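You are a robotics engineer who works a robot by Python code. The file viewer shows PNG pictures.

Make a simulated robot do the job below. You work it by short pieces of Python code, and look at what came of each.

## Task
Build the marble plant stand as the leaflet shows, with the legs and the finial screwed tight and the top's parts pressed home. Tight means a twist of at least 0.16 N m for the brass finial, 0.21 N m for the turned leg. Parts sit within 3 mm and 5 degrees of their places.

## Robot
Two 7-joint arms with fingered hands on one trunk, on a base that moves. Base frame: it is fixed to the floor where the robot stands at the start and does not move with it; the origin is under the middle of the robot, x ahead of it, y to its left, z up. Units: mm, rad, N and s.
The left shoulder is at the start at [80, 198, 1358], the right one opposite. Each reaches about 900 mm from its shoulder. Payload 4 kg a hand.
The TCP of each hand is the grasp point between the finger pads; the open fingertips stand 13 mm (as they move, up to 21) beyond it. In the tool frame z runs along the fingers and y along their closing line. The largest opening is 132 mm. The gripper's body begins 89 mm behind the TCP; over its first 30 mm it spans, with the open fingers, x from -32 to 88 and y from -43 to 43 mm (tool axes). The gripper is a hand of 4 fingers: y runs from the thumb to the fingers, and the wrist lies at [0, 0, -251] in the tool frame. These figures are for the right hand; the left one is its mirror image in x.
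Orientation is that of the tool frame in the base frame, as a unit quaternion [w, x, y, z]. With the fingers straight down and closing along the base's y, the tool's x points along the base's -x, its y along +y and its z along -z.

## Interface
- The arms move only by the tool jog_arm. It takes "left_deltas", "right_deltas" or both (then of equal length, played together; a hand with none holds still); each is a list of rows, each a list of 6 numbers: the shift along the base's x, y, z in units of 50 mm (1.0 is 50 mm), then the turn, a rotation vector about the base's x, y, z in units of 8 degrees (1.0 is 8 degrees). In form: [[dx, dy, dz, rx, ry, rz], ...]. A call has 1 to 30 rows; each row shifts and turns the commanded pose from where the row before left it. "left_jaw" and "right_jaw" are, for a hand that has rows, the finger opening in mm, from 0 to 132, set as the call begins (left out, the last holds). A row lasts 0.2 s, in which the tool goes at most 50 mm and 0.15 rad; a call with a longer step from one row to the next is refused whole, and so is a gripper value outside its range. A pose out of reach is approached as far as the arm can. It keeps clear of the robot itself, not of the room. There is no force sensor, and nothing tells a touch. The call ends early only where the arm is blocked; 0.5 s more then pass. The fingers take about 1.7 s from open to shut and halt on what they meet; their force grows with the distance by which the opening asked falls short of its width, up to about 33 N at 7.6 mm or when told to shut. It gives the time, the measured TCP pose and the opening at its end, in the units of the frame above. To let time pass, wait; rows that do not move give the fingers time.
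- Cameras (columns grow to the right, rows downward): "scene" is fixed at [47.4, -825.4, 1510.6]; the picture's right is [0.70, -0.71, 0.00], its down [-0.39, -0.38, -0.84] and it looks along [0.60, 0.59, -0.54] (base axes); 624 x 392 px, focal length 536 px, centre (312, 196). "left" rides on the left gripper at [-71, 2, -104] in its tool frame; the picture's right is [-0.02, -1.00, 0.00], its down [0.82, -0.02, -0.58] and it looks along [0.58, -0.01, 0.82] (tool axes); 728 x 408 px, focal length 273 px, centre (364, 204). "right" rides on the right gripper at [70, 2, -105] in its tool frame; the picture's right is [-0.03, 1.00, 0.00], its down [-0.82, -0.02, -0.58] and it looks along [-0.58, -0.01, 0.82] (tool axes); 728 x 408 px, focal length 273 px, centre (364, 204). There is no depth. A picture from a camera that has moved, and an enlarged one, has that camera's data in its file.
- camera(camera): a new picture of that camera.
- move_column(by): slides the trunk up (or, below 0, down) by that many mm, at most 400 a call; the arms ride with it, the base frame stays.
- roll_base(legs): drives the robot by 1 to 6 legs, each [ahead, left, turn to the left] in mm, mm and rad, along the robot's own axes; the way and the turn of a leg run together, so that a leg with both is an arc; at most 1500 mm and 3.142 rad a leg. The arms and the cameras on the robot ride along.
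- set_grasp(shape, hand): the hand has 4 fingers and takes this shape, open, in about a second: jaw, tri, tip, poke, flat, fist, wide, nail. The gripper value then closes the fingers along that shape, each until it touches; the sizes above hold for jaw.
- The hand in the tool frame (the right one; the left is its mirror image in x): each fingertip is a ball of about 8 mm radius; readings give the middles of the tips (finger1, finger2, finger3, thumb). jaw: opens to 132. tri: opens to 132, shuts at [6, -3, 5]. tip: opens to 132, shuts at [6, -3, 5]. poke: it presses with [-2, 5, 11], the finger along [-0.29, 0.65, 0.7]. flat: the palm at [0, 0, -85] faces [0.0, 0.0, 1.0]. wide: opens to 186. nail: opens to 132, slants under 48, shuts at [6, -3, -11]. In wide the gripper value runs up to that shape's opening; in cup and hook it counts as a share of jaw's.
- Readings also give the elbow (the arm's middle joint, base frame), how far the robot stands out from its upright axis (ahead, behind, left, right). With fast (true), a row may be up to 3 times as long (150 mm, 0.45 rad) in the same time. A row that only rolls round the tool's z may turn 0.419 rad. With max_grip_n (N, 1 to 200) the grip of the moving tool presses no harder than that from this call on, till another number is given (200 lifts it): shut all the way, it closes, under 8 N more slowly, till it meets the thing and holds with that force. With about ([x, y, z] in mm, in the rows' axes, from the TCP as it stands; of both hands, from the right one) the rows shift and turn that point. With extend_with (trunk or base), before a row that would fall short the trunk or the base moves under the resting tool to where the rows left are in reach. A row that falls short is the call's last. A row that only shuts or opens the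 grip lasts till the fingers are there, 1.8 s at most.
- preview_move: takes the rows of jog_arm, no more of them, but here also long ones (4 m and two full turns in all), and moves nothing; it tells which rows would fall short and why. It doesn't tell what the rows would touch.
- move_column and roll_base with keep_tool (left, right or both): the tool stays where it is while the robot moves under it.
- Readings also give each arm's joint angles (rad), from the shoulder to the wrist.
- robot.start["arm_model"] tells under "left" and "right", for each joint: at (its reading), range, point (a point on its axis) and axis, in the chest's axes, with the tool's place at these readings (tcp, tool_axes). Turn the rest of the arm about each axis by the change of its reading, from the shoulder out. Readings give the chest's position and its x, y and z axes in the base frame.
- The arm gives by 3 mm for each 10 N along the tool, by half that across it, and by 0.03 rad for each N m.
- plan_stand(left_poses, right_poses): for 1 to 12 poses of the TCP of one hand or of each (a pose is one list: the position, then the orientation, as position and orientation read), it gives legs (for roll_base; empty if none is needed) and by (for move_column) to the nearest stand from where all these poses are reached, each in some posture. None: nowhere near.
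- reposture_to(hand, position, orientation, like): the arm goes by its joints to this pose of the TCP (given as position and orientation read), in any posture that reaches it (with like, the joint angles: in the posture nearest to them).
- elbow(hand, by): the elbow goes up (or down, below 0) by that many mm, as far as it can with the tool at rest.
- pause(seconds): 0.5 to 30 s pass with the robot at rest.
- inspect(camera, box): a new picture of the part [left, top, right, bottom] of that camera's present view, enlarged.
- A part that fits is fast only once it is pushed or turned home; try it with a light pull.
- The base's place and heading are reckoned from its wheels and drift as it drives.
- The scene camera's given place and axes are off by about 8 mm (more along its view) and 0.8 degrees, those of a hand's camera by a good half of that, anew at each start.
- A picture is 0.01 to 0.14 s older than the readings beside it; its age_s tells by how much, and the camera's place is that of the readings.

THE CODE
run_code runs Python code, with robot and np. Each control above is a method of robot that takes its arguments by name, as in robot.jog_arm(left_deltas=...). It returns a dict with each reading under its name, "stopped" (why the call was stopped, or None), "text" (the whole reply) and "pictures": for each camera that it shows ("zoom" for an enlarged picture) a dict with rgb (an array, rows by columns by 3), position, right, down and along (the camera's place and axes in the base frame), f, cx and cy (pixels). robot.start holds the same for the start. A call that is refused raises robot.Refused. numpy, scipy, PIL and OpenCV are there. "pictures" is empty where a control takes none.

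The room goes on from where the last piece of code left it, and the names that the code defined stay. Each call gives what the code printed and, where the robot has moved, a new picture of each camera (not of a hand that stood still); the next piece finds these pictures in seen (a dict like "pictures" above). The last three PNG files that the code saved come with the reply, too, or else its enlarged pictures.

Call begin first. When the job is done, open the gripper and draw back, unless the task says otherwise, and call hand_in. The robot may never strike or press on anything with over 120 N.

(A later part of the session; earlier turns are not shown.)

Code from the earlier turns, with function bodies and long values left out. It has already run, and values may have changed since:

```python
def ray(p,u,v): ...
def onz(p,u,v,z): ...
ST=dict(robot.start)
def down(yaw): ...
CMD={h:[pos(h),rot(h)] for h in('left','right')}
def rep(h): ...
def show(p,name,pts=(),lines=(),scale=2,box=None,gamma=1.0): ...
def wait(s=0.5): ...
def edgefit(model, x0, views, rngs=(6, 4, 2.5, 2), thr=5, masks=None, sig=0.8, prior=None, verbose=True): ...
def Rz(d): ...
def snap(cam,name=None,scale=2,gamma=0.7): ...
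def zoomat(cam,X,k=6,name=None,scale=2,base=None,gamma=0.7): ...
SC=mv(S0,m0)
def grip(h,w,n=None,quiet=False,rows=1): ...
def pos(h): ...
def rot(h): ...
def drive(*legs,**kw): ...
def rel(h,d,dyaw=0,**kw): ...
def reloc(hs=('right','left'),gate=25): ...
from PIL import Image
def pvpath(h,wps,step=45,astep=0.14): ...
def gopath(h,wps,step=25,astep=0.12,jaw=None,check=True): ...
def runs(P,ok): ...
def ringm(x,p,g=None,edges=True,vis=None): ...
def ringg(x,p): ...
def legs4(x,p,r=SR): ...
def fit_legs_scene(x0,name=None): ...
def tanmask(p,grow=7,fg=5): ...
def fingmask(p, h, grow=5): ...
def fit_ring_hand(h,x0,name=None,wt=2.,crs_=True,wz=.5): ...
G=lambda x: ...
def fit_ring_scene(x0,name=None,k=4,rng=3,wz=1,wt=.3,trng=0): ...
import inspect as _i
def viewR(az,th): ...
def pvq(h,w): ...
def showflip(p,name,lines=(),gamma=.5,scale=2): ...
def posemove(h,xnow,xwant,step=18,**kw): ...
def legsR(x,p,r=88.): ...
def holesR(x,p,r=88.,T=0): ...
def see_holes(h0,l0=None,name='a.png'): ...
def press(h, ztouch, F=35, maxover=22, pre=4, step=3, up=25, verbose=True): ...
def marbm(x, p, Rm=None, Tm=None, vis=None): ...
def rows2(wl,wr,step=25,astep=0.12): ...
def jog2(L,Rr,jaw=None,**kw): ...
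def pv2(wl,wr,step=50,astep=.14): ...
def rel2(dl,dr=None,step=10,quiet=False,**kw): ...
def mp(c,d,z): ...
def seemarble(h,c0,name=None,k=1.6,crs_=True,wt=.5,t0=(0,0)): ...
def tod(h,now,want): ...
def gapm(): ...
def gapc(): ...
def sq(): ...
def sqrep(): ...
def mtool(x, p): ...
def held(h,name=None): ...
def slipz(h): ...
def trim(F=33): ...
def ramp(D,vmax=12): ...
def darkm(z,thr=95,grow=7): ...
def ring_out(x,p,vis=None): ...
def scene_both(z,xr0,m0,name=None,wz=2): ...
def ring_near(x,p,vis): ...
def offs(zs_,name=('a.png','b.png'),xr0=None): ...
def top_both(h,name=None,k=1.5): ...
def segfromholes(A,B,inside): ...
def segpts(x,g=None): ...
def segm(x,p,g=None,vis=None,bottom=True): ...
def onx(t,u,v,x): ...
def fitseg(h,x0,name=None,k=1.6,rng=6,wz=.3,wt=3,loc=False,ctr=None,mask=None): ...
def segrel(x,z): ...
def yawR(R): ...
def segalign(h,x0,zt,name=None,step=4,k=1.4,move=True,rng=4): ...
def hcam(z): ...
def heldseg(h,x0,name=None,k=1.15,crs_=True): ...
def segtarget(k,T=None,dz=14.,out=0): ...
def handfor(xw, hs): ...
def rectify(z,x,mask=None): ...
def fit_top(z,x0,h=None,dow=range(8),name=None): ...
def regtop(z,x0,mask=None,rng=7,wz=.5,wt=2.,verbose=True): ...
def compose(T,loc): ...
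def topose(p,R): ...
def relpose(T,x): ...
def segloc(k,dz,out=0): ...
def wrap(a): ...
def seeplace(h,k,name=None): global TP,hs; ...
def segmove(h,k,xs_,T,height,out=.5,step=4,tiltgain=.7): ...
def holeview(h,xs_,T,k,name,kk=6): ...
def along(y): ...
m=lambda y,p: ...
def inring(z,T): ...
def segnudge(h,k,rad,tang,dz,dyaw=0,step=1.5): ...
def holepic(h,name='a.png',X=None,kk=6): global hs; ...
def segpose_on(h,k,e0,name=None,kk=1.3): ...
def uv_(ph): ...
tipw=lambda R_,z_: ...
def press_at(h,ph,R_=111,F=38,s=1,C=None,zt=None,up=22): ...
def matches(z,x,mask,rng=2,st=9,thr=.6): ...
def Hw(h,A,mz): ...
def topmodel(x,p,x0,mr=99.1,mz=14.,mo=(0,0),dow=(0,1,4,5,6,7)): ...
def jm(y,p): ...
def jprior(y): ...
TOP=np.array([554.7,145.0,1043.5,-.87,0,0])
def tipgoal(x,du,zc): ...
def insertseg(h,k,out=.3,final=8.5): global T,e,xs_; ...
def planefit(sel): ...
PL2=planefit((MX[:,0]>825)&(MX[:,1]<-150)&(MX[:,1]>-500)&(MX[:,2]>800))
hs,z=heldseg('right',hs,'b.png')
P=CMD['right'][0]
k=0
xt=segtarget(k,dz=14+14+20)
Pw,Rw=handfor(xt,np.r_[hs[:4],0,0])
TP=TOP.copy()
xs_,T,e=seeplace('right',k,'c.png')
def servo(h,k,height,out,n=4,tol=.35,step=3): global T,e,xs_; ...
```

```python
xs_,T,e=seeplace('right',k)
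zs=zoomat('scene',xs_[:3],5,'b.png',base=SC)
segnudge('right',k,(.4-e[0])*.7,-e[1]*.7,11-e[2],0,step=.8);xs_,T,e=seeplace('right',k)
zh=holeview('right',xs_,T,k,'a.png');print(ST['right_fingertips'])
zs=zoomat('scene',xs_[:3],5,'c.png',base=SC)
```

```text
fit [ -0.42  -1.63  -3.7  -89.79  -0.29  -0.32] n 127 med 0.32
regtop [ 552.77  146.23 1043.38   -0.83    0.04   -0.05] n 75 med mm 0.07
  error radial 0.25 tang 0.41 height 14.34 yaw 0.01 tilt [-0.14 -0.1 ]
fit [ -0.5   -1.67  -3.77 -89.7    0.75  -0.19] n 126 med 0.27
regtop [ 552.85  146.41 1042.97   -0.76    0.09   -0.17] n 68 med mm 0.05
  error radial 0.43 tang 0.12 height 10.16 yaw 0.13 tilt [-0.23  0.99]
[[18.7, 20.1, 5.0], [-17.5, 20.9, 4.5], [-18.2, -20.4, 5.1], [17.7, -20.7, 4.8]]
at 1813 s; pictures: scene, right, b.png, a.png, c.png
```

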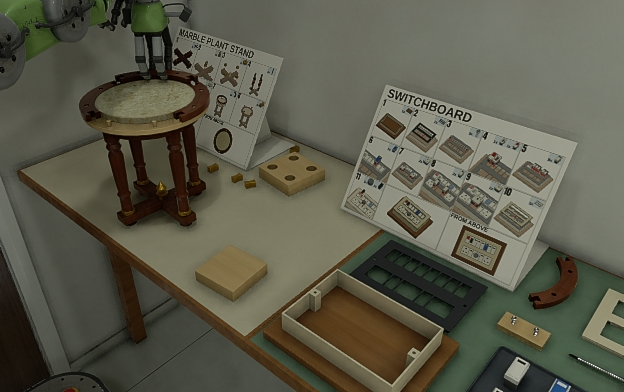

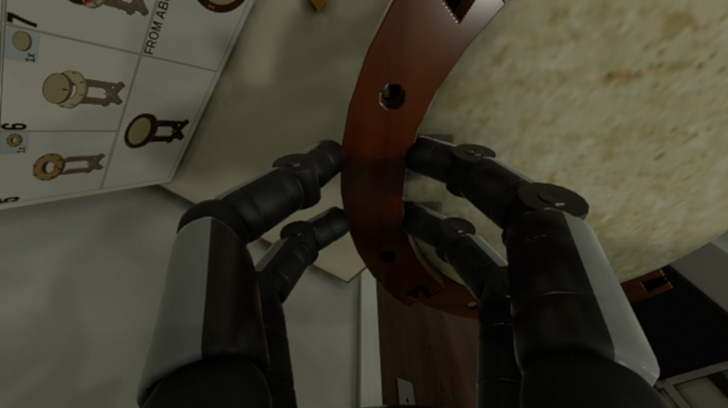

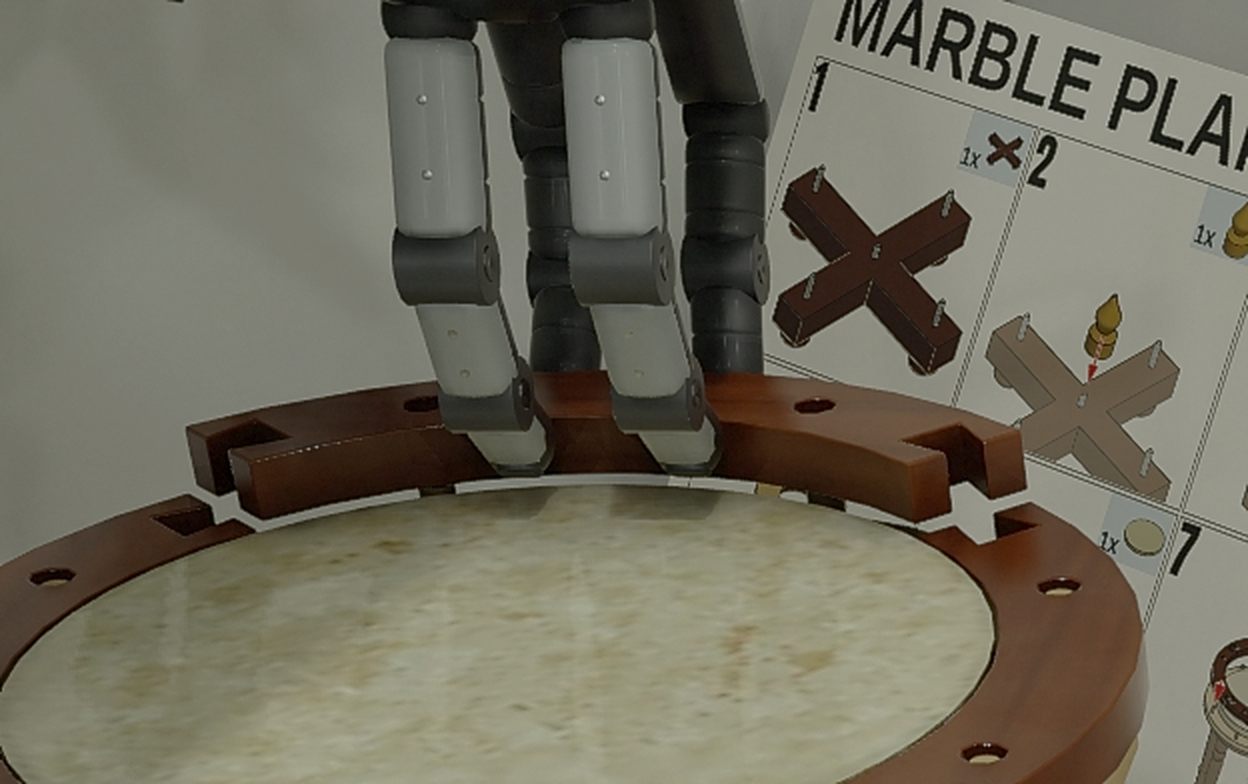

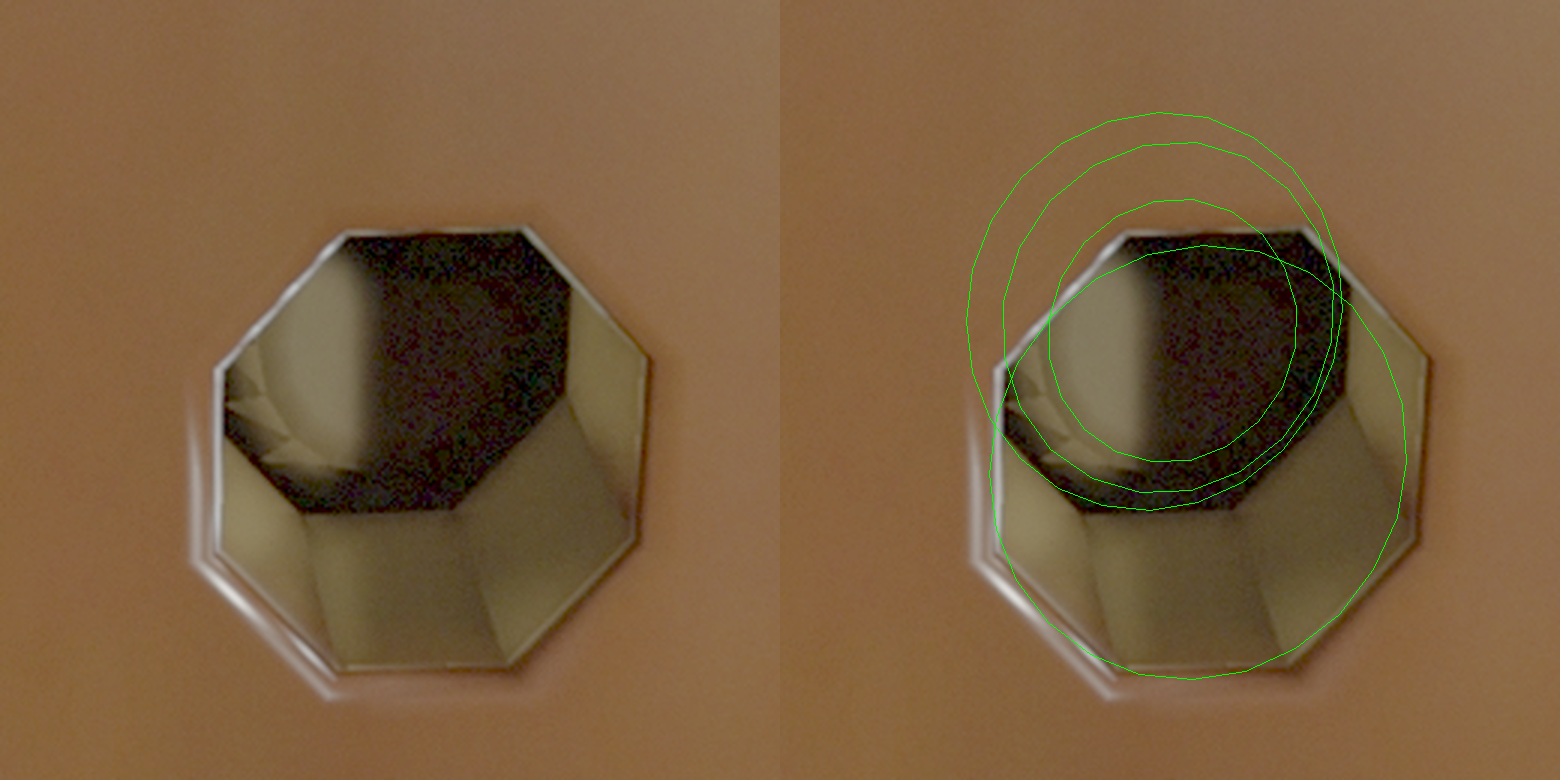

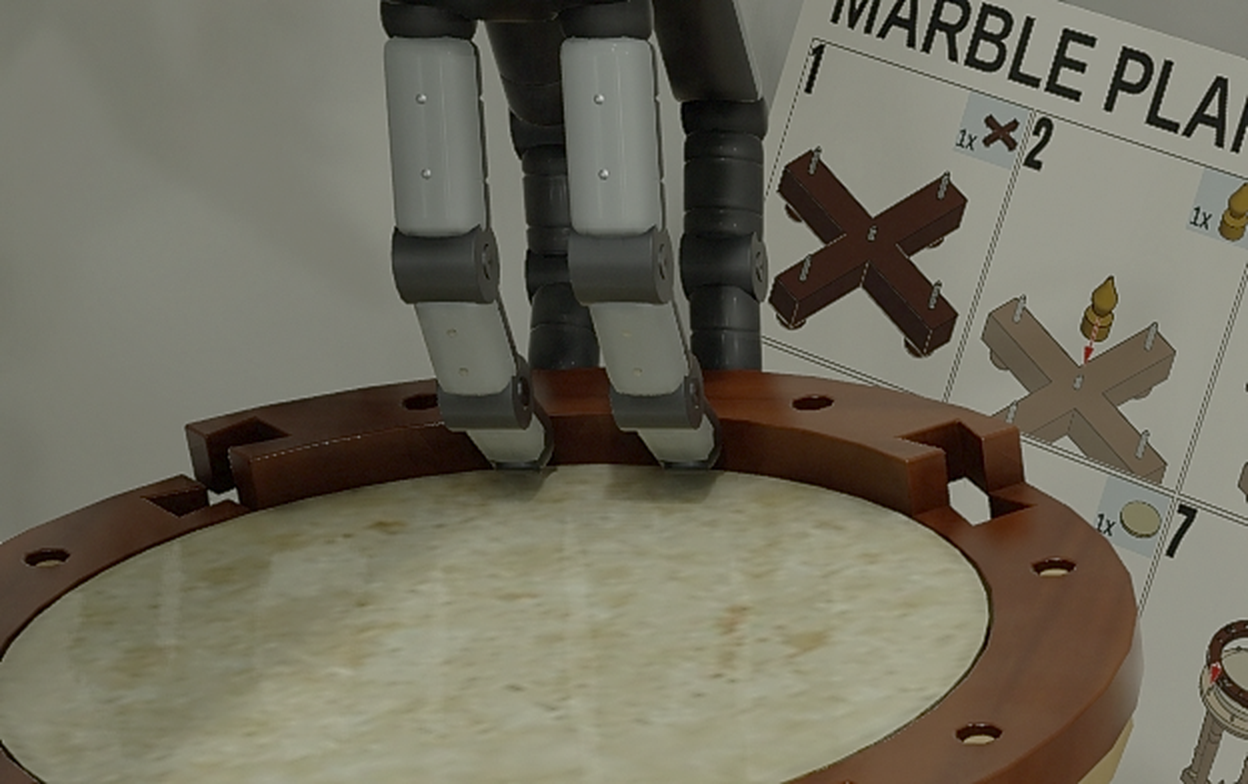

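```python
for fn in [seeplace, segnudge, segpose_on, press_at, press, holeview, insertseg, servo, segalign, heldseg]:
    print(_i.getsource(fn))
rep()
```

```text
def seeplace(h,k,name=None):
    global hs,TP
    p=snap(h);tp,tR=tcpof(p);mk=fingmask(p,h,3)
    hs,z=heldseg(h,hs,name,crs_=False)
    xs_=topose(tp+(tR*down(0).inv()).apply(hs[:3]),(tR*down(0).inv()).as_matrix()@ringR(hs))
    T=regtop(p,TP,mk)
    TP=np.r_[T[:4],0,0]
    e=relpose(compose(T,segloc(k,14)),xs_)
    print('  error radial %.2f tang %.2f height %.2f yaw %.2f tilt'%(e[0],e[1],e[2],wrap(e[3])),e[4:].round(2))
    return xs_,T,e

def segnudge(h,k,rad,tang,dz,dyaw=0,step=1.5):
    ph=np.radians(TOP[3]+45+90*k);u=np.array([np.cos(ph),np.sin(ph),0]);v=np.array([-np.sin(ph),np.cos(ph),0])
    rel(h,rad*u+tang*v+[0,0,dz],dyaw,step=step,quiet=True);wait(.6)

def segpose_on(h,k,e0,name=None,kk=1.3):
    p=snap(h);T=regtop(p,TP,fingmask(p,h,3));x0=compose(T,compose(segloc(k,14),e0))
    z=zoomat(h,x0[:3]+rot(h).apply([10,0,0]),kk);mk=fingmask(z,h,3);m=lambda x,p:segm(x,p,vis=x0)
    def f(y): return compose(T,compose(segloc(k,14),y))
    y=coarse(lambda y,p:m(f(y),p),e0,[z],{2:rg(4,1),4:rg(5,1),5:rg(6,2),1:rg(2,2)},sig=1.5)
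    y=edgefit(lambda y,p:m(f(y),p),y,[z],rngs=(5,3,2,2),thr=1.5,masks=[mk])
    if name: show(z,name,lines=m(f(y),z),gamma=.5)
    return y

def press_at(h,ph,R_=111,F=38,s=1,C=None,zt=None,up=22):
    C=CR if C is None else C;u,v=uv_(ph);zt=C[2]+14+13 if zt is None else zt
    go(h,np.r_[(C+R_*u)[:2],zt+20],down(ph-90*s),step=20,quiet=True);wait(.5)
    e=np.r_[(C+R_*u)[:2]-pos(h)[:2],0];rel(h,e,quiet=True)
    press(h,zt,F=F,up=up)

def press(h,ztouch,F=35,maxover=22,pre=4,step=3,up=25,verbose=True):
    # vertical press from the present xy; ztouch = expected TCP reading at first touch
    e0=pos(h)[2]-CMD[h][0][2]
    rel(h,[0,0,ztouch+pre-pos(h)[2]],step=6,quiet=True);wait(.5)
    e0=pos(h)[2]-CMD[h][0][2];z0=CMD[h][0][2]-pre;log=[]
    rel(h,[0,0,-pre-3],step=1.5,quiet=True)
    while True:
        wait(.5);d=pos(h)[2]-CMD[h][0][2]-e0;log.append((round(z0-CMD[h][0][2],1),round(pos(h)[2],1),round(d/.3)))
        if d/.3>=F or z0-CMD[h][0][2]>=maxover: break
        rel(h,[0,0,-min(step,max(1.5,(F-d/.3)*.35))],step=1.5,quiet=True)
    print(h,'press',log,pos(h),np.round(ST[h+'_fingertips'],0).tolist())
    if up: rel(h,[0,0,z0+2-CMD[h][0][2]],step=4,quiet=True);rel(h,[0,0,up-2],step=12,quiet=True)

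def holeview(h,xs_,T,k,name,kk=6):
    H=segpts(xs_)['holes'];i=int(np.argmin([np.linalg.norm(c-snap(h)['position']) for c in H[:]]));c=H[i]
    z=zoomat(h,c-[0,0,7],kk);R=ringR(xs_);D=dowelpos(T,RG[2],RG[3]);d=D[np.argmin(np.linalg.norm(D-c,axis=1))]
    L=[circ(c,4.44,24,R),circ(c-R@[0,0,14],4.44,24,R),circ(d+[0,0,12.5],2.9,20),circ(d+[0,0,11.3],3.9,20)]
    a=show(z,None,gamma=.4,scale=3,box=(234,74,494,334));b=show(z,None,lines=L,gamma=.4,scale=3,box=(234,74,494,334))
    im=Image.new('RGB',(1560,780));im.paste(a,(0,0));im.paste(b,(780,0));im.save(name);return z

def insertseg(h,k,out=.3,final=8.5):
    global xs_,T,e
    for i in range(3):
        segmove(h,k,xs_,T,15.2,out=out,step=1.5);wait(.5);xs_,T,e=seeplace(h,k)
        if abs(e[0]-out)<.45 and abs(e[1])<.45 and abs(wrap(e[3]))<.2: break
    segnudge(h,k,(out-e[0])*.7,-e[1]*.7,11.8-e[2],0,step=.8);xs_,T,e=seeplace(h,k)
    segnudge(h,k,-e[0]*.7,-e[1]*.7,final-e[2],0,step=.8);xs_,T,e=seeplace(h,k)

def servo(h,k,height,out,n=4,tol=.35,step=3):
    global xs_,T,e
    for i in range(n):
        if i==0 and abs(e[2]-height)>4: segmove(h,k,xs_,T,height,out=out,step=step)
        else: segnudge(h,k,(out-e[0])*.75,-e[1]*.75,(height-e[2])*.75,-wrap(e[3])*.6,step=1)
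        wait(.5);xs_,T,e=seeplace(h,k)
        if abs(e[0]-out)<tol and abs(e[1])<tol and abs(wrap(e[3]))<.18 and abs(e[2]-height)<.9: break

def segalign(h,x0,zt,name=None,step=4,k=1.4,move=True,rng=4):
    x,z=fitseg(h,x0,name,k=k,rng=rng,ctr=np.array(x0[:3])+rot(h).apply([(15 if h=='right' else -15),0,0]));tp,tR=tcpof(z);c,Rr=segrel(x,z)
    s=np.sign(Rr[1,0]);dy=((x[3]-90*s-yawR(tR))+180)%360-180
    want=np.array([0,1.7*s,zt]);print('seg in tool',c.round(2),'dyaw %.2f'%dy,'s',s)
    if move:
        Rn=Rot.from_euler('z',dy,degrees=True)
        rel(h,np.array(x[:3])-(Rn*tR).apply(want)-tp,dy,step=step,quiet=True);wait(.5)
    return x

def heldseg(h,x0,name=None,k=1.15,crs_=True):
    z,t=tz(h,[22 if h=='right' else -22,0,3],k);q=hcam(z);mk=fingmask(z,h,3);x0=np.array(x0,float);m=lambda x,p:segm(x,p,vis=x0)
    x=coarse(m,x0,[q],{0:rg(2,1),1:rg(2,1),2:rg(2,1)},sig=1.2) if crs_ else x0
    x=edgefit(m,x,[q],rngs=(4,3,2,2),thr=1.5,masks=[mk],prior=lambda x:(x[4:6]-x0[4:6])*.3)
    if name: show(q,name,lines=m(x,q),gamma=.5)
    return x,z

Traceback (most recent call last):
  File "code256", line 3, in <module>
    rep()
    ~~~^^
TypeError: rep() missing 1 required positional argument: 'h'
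at 1813 s; pictures: none, as the robot has not moved
```

```python
rep('right');print(k,TP,hs)
segnudge('right',0,-0.3,0,-1.7,step=.8)
xs_,T,e=seeplace('right',0)
holeview('right',xs_,T,0,'hv.png')
rep('right')
```

```text
right pos [ 634.76  225.16 1072.  ] err [-0.58  1.18  3.14] rerr [-0.35 -0.12 -0.17] w 26.1 q [-0.56  0.27  1.13  0.43  2.28  2.32 -1.08]
0 [ 552.85  146.41 1042.97   -0.76    0.      0.  ] [ -0.5   -1.67  -3.77 -89.7    0.75  -0.19]
fit [ -0.6   -1.76  -3.79 -89.78   1.04  -0.23] n 124 med 0.26
regtop [ 552.75  146.35 1042.8    -0.73    0.     -0.11] n 69 med mm 0.06
  error radial 0.51 tang -0.07 height 10.21 yaw 0.06 tilt [-0.08  1.21]
right pos [ 634.66  225.06 1071.8 ] err [-0.47  1.29  4.64] rerr [-0.31 -0.02 -0.07] w 26.1 q [-0.56  0.28  1.13  0.43  2.28  2.32 -1.08]
at 1815 s; pictures: scene, hv.png
```

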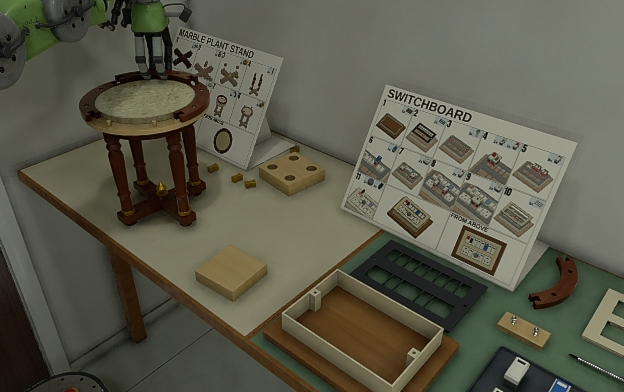

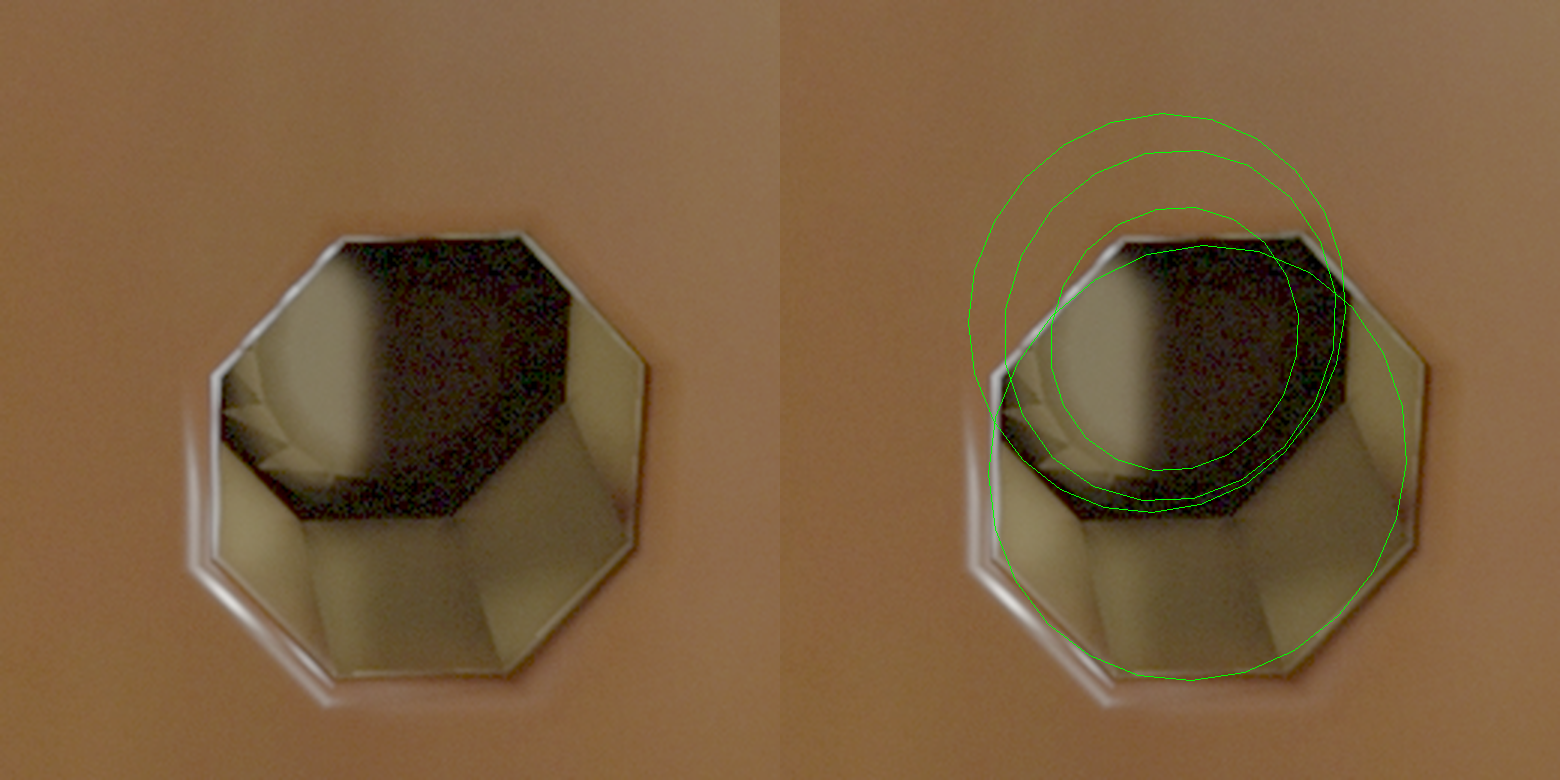

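```python
print(np.round(ST['right_fingertips'],1))
C=np.array(TP[:3])
ims=[]
for ph in (-0.8,44,89.2):
    u,v=uv_(ph)
    z=zoomat('scene',C+115*u+[0,0,18],6,None,base=SC)
    ims.append(show(z,None,gamma=.5,scale=1.2))
W=sum(i.size[0] for i in ims[:2]);H=ims[0].size[1]
im=Image.new('RGB',(W,2*H));im.paste(ims[0],(0,0));im.paste(ims[1],(ims[0].size[0],0));im.paste(ims[2],(0,H));im.save('a.png')
p=snap('right');show(p,'b.png',gamma=.5,scale=2)
```

```text
[[ 18.7  20.1   5. ]
 [-17.5  20.9   4.5]
 [-18.2 -20.4   5.1]
 [ 18.  -21.1   5.1]]
at 1815 s; pictures: a.png, b.png
```

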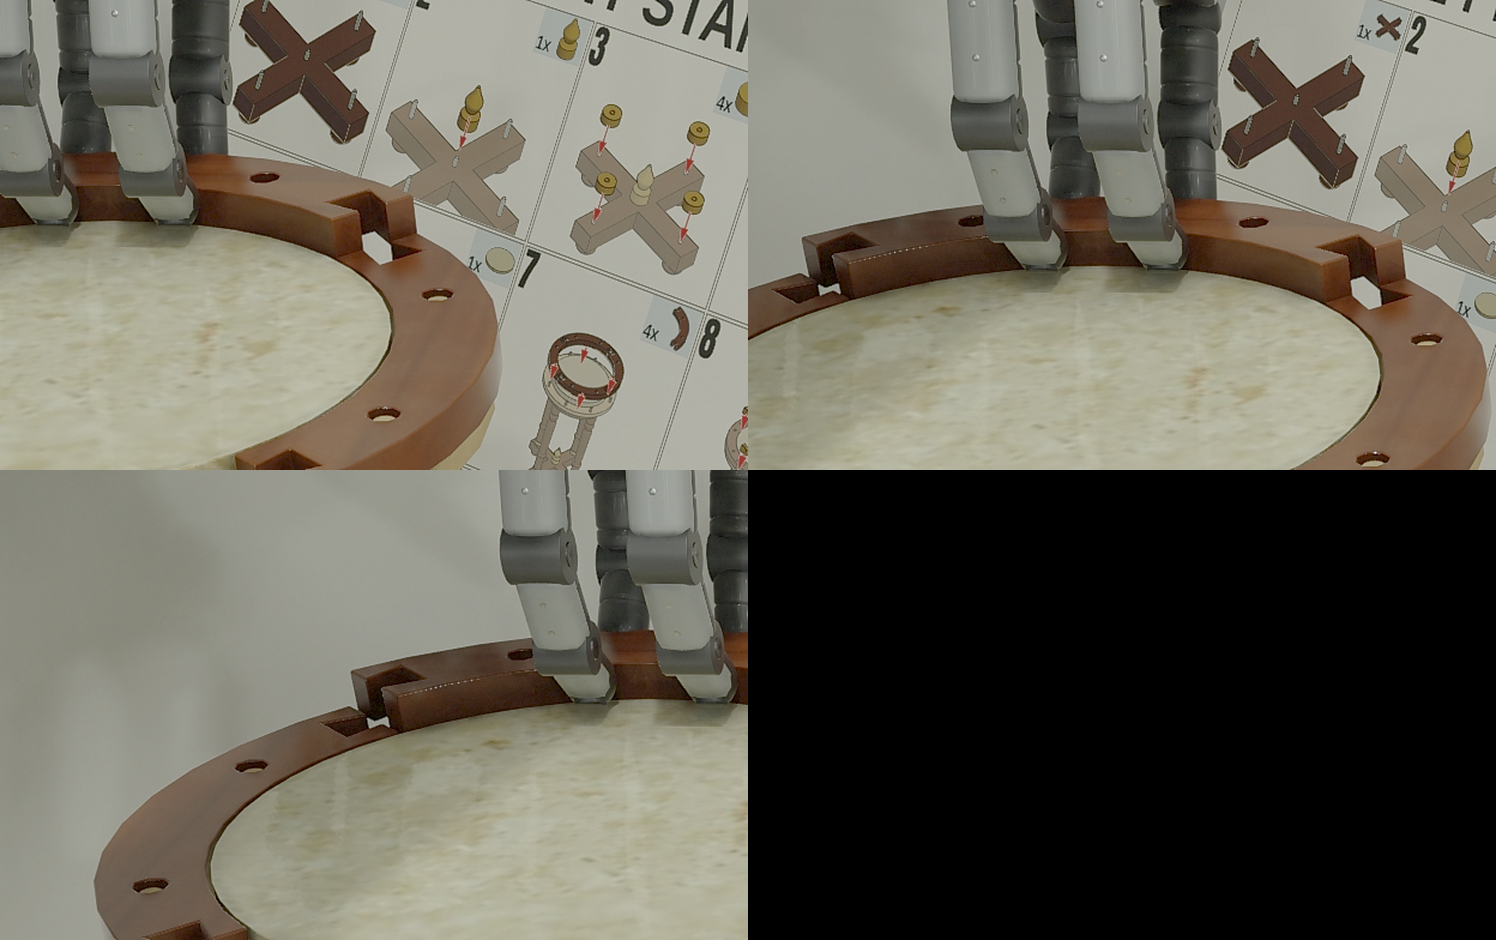

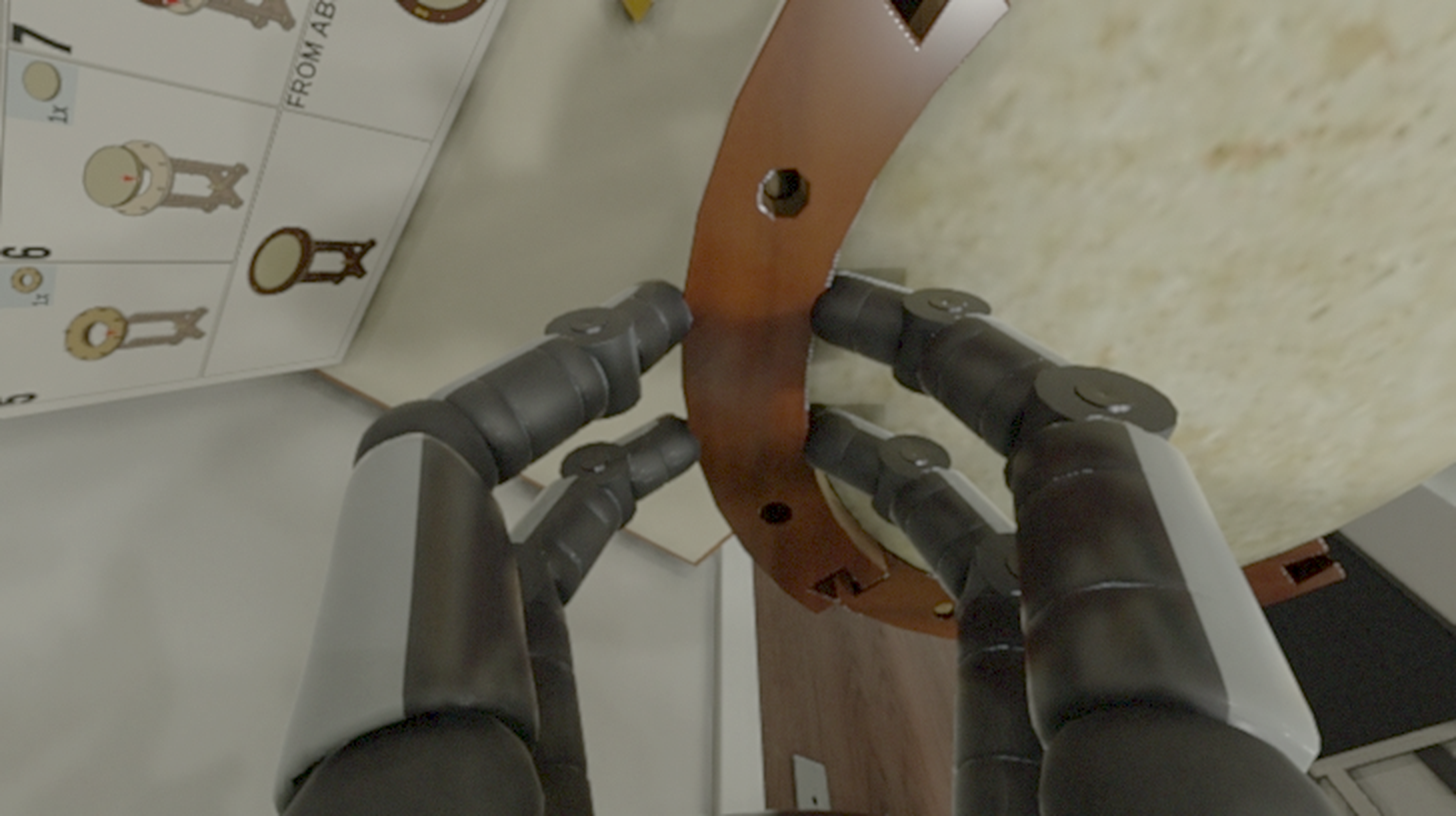

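```python
rel('right',[0,0,3.6],step=1.2,quiet=True);wait(.6);rep('right')
grip('right',36,n=5);wait(1.0)
rel('right',[0,0,4],step=2,quiet=True);rel('right',[0,0,18],step=6,quiet=True);wait(.5)
y=segpose_on('right',0,np.zeros(6),'a.png');print(y.round(2))
z=zoomat('scene',C+70*uv_(44)[0]+[0,0,18],4,None,base=SC);show(z,'b.png',gamma=.5,scale=2)
```

```text
right pos [ 633.55  225.75 1072.4 ] err [-1.57  1.98  1.64] rerr [-0.31 -0.02 -0.17] w 26.1 q [-0.56  0.27  1.14  0.43  2.27  2.33 -1.08]
right w 34.3 [[18.1, 25.2, 5.6], [-17.6, 25.7, 6.0], [-17.7, -25.8, 6.9], [17.8, -24.6, 5.5]]
regtop [ 552.06  145.39 1042.58   -0.74    0.06   -0.01] n 94 med mm 0.06
fit [-0.21 -0.09  1.68  0.23 -1.49  2.15] n 131 med 0.27
[-0.21 -0.09  1.68  0.23 -1.49  2.15]
at 1821 s; pictures: scene, right, a.png, b.png
```

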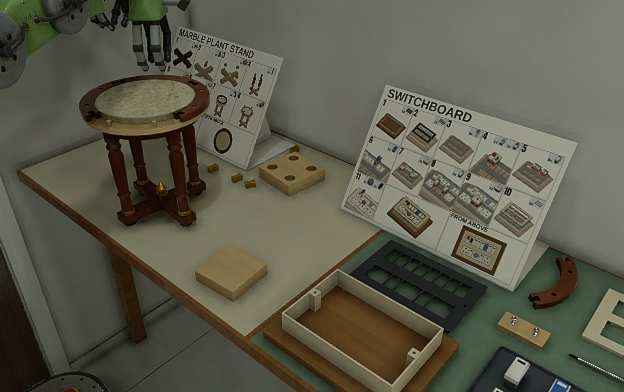

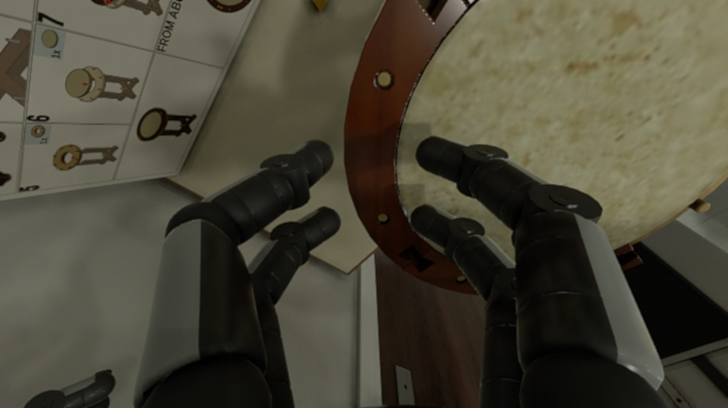

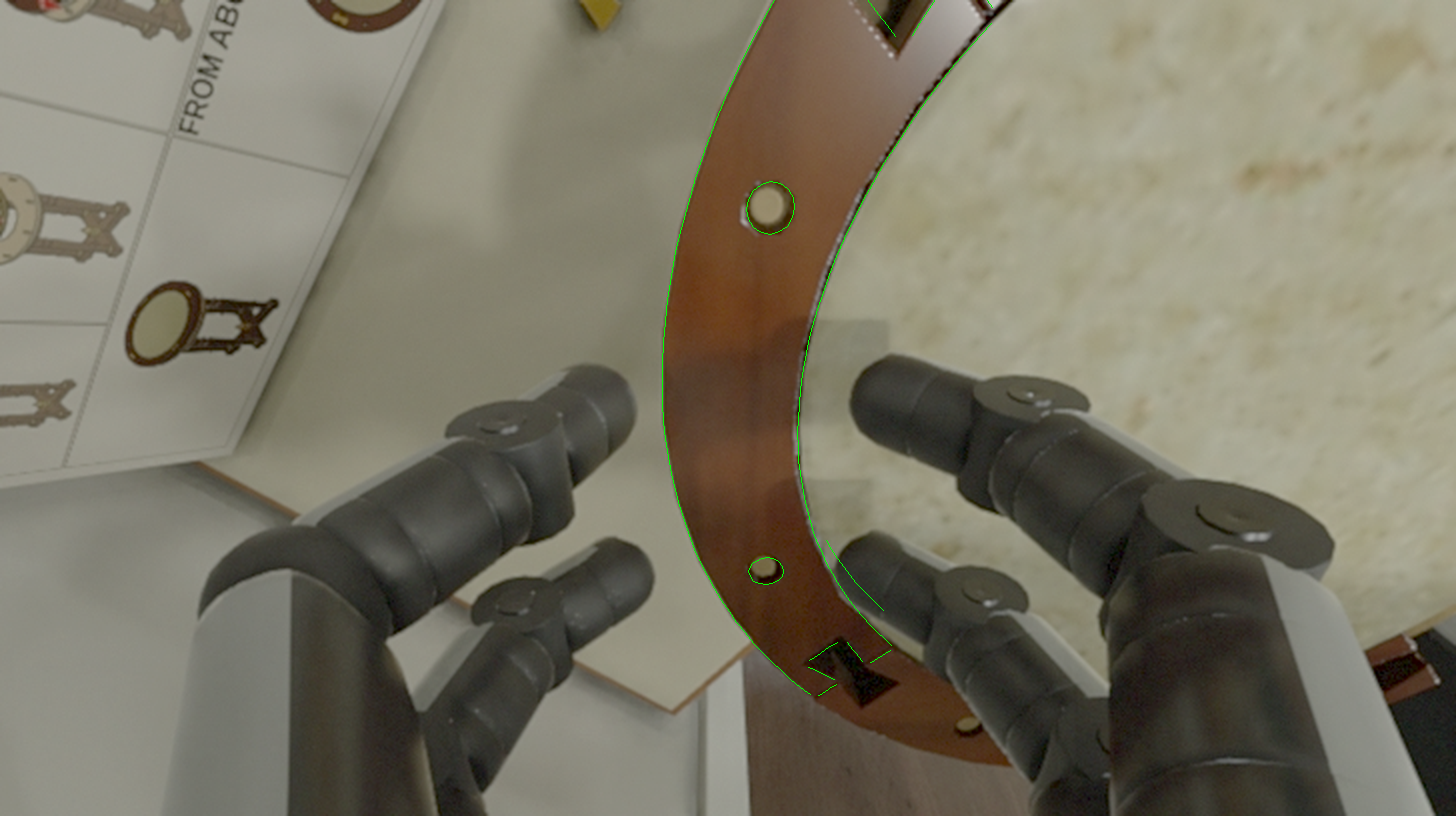

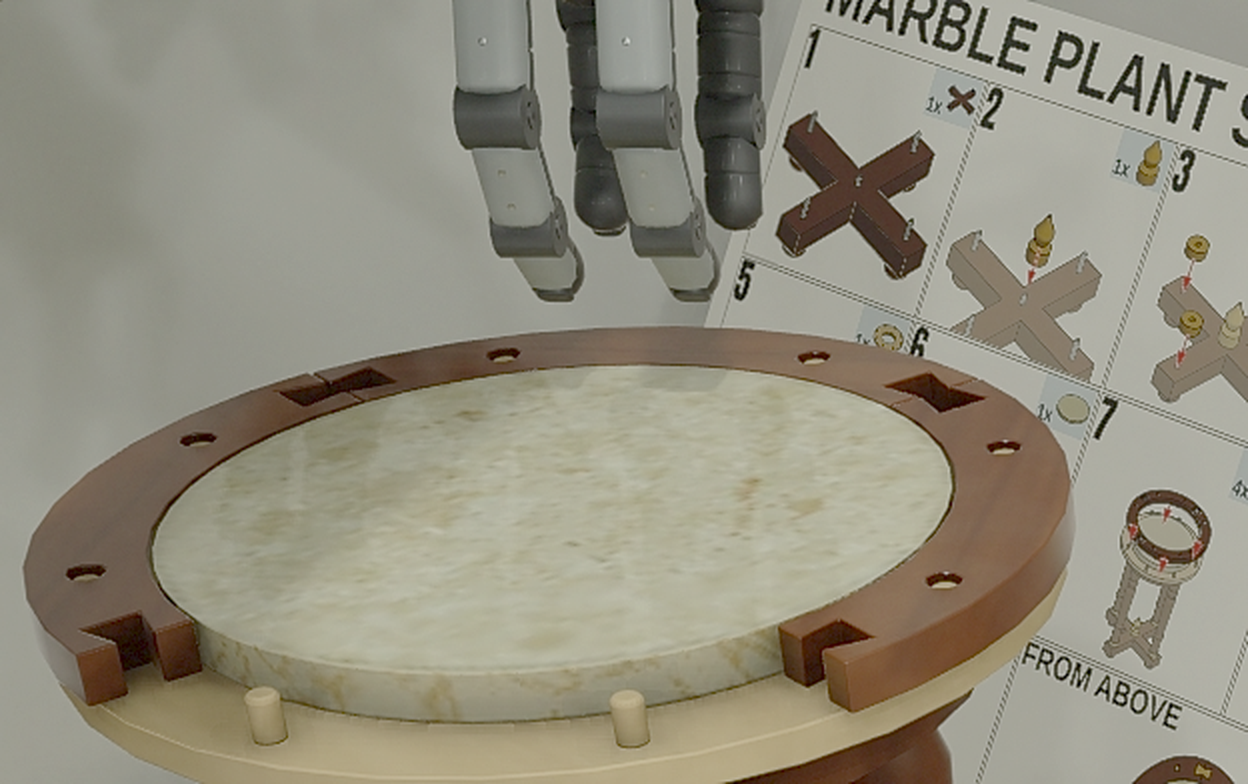

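```python
CR=np.array([552.3,145.6,1043.3])
grip('right',0,n=200);wait(.6)
press_at('right',22.1,s=-1)
press_at('right',66.1,s=-1)
z=zoomat('scene',C+70*uv_(44)[0]+[0,0,18],4,None,base=SC);show(z,'b.png',gamma=.5,scale=2)
```

```text
right w 0.0 [[17.4, 4.9, 4.6], [-18.2, 4.9, 4.7], [-17.5, -4.3, 4.5], [18.5, -5.6, 5.1]]
right press [(np.float64(3.0), np.float64(1070.9), 9), (np.float64(6.0), np.float64(1070.7), 19), (np.float64(9.0), np.float64(1070.2), 27), (np.float64(12.0), np.float64(1070.1), 37), (np.float64(13.5), np.float64(1070.1), 42)] [ 654.71  188.65 1070.1 ] [[18.0, 4.0, 4.0], [-18.0, 4.0, 5.0], [-18.0, -3.0, 5.0], [18.0, -4.0, 4.0]]
right press [(np.float64(3.0), np.float64(1070.2), 18), (np.float64(6.0), np.float64(1070.1), 27), (np.float64(9.0), np.float64(1070.0), 37), (np.float64(10.5), np.float64(1070.0), 42)] [ 598.55  246.52 1070.  ] [[18.0, 4.0, 5.0], [-18.0, 4.0, 5.0], [-18.0, -3.0, 5.0], [18.0, -5.0, 4.0]]
at 1846 s; pictures: scene, right, b.png
```

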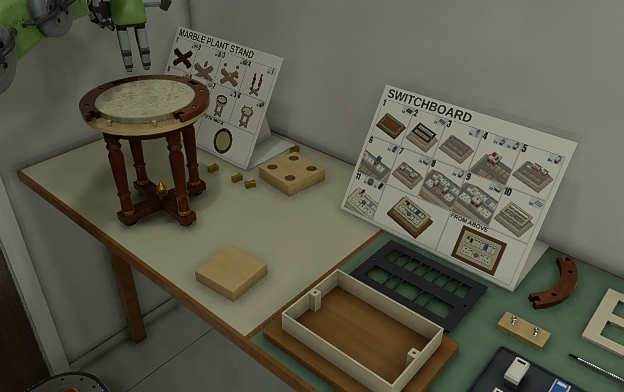

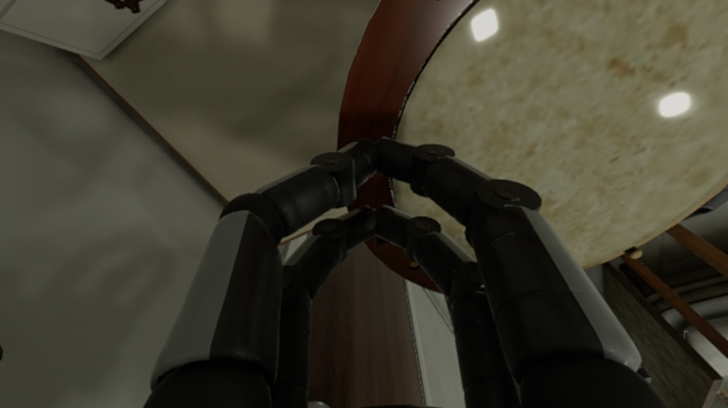

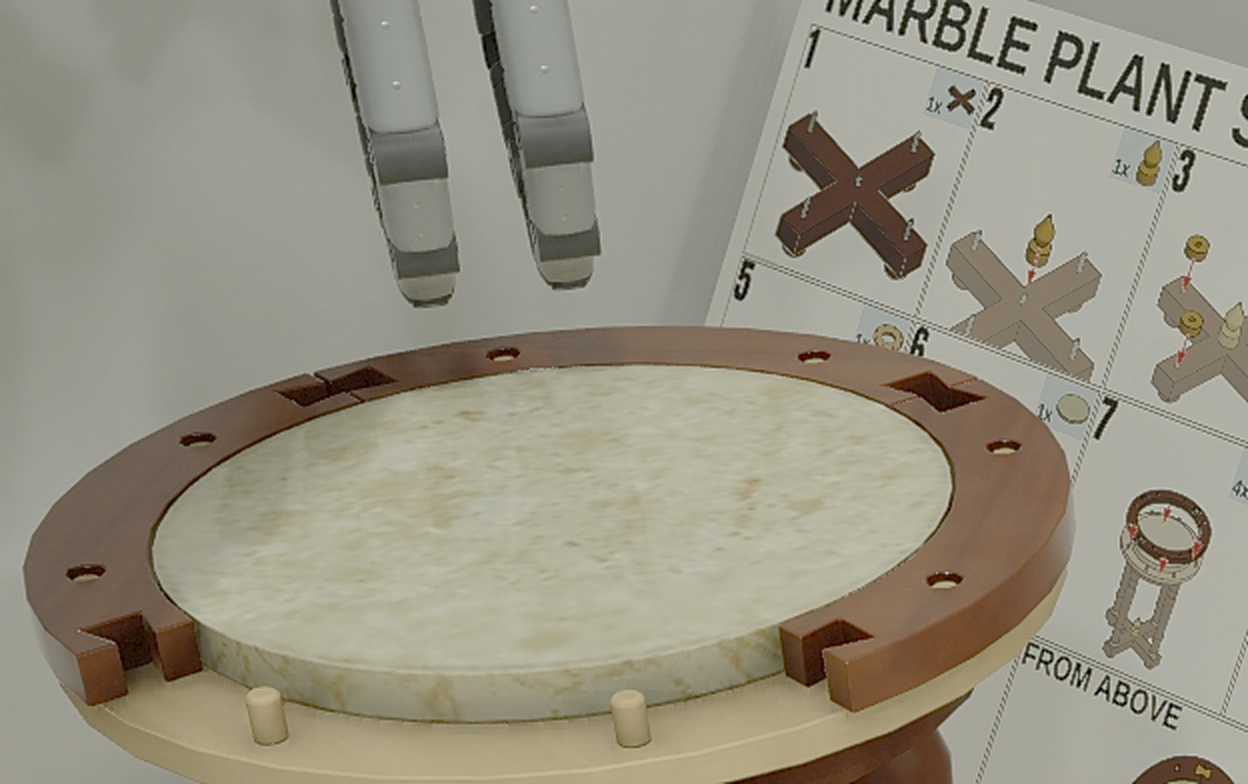

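```python
z=zoomat('scene',[920,-620,790],3.2,None,base=SC);show(z,'a.png',gamma=.6,scale=2.4);zS=z
print(ST['base'] if 'base' in ST else list(ST.keys()))
```

```text
['stopped', 'text', 'time_s', 'left_position', 'left_orientation', 'left_width', 'left_shape', 'left_fingertips', 'left_joint angles', 'left_elbow', 'right_position', 'right_orientation', 'right_width', 'right_shape', 'right_fingertips', 'right_joint angles', 'right_elbow', 'trunk travel left (down, up)', 'robot x, y, heading', 'stands out', 'chest position', 'chest axes', 'pictures', 'arm_model', 'left hand out of reach, approached as far as the arm can', "left joints allow a turn about the tool's z of", 'taken', "right joints allow a turn about the tool's z of", 'right hand out of reach, approached as far as the arm can']
at 1846 s; pictures: a.png
```

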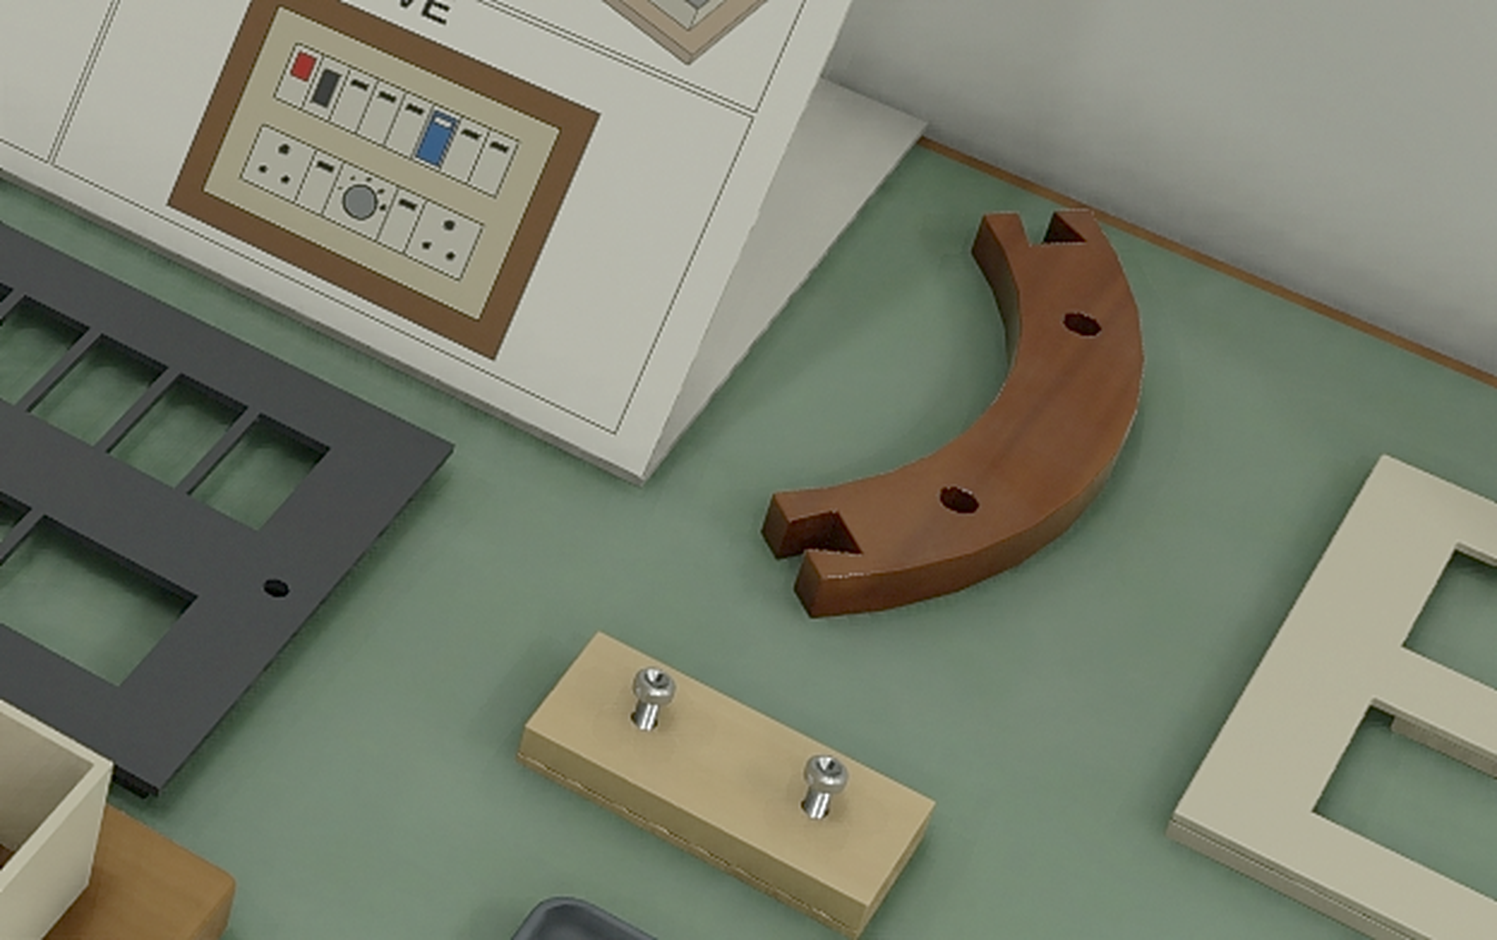

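```python
P=lambda u,v,z_:onz(zS,u/2.4,v/2.4,z_).round(1)
A=P(959,499,794.3);B=P(1082,324,794.3);print(A,B,np.linalg.norm(A-B))
x4=segfromholes(A,B,P(850,330,780)[:2]);print(x4)
m=lambda x,p:segm(x,p,vis=x4)
x4=edgefit(m,x4,[zS],rngs=(6,4,3,2),thr=1.5,prior=lambda x:np.r_[(x[2]-794.3)*3,x[4:6]*3]);print(x4)
print('leaflet foot front',P(644,485,780.3),'back',P(927,126,780.3),'table back edge',P(927,141,780.3),P(1490,381,780.3))
print('block',P(521,760,780.3),P(858,938,780.3),P(934,803,797),P(600,633,797),'frame',P(1383,456,790),P(1172,820,790))
# leaflet top right corner from the whole scene picture
p=seen['scene'];print(PL2)
def onpl(p,u,v,PL):
    o,d=ray(p,u,v);return o+d*((PL[0]-o)@PL[1])/(d@PL[1])
print(onpl(SC,577,142,PL2),onpl(SC,514,291,PL2))
print(ST['robot x, y, heading'],ST['stands out'],pos('left'),pos('right'))
```

```text
[ 909.1 -629.7  794.3] [ 995.3 -624.7  794.3] 86.34488983141961
[ 952.66 -635.09  795.    -86.68    0.      0.  ]
fit [ 952.16 -635.88  794.29  -86.64   -0.03   -0.34] n 227 med 0.25
[ 952.16 -635.88  794.29  -86.64   -0.03   -0.34]
leaflet foot front [ 874.  -567.6  780.3] back [1065.8 -555.5  780.3] table back edge [1059.3 -558.4  780.3] [1068.3 -705.9  780.3]
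block [ 767.9 -590.7  780.3] [ 773.5 -670.   780.3] [ 806.2 -668.4  797. ] [ 801.  -589.5  797. ] frame [1005.9 -697.9  790. ] [ 847.4 -707.6  790. ]
(array([ 891.81, -259.48,  865.88]), array([-0.87, -0.05,  0.5 ]))
[1016.28 -556.15 1050.96] [ 867.22 -570.91  790.42]
[120.4, 149.5, -0.018] [610.0, 275.0, 392.0, 291.0] [ 656.25  445.08 1129.9 ] [ 597.46  245.91 1089.5 ]
at 1846 s; pictures: none, as the robot has not moved
```

```python
print(ST['right_joint angles'],ST['right_elbow'],ST['left_elbow'],yawR(rot('right')))
wps=[(np.array([610,240,1112.]),down(156)),(np.array([650,100,1120.]),down(80)),(np.array([660,-50,1120.]),down(3))]
gopath('right',wps,step=35,astep=.14,jaw=38)
def qw(R): 
    q=R.as_quat();return [float(q[3]),float(q[0]),float(q[1]),float(q[2])]
r=robot.plan_stand(right_poses=[[952,-636,798]+qw(down(3)),[952,-636,900]+qw(down(3))]);print(r['text'][:400])
```

```text
[-0.627, 0.178, 1.316, 0.367, 2.251, 2.367, -1.419] [358.5, 65.1, 1293.6] [372.6, 382.0, 1296.9] 156.17517614586416
every row is in reach
right pos [ 660.68  -48.7  1123.8 ] err [0.68 1.3  3.8 ] rerr [-0.    0.11  0.18] w 37.6 q [0.   0.04 1.44 0.52 2.05 2.63 0.43]
legs: [[300.0, -675.0, 0.0]]
by: -200.0
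at 1852 s; pictures: scene, right
```

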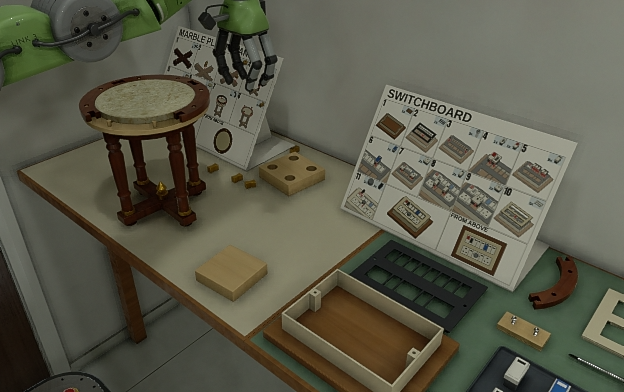

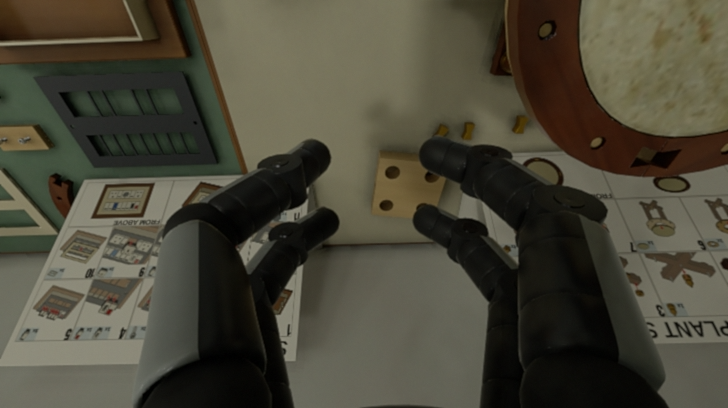

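```python
drive([-120,0,0.018],[0,-550,0])
print(pos('left'),pos('right'))
p0=pos('right')
wps=[(np.array([450,p0[1],1060.]),down(0)),(np.array([330,p0[1],960.]),down(0)),(np.array([310,p0[1],900.]),down(0))]
pvpath('right',wps)
```

```text
None [-2.4, -408.9, 0.009] [1.9, -408.1, 1432.5] [614.0, 275.0, 391.0, 275.0]
[ 537.29 -102.28 1130.5 ] [ 553.71 -595.35 1121.2 ]
every row is in reach
at 1857 s; pictures: scene, right, left
```

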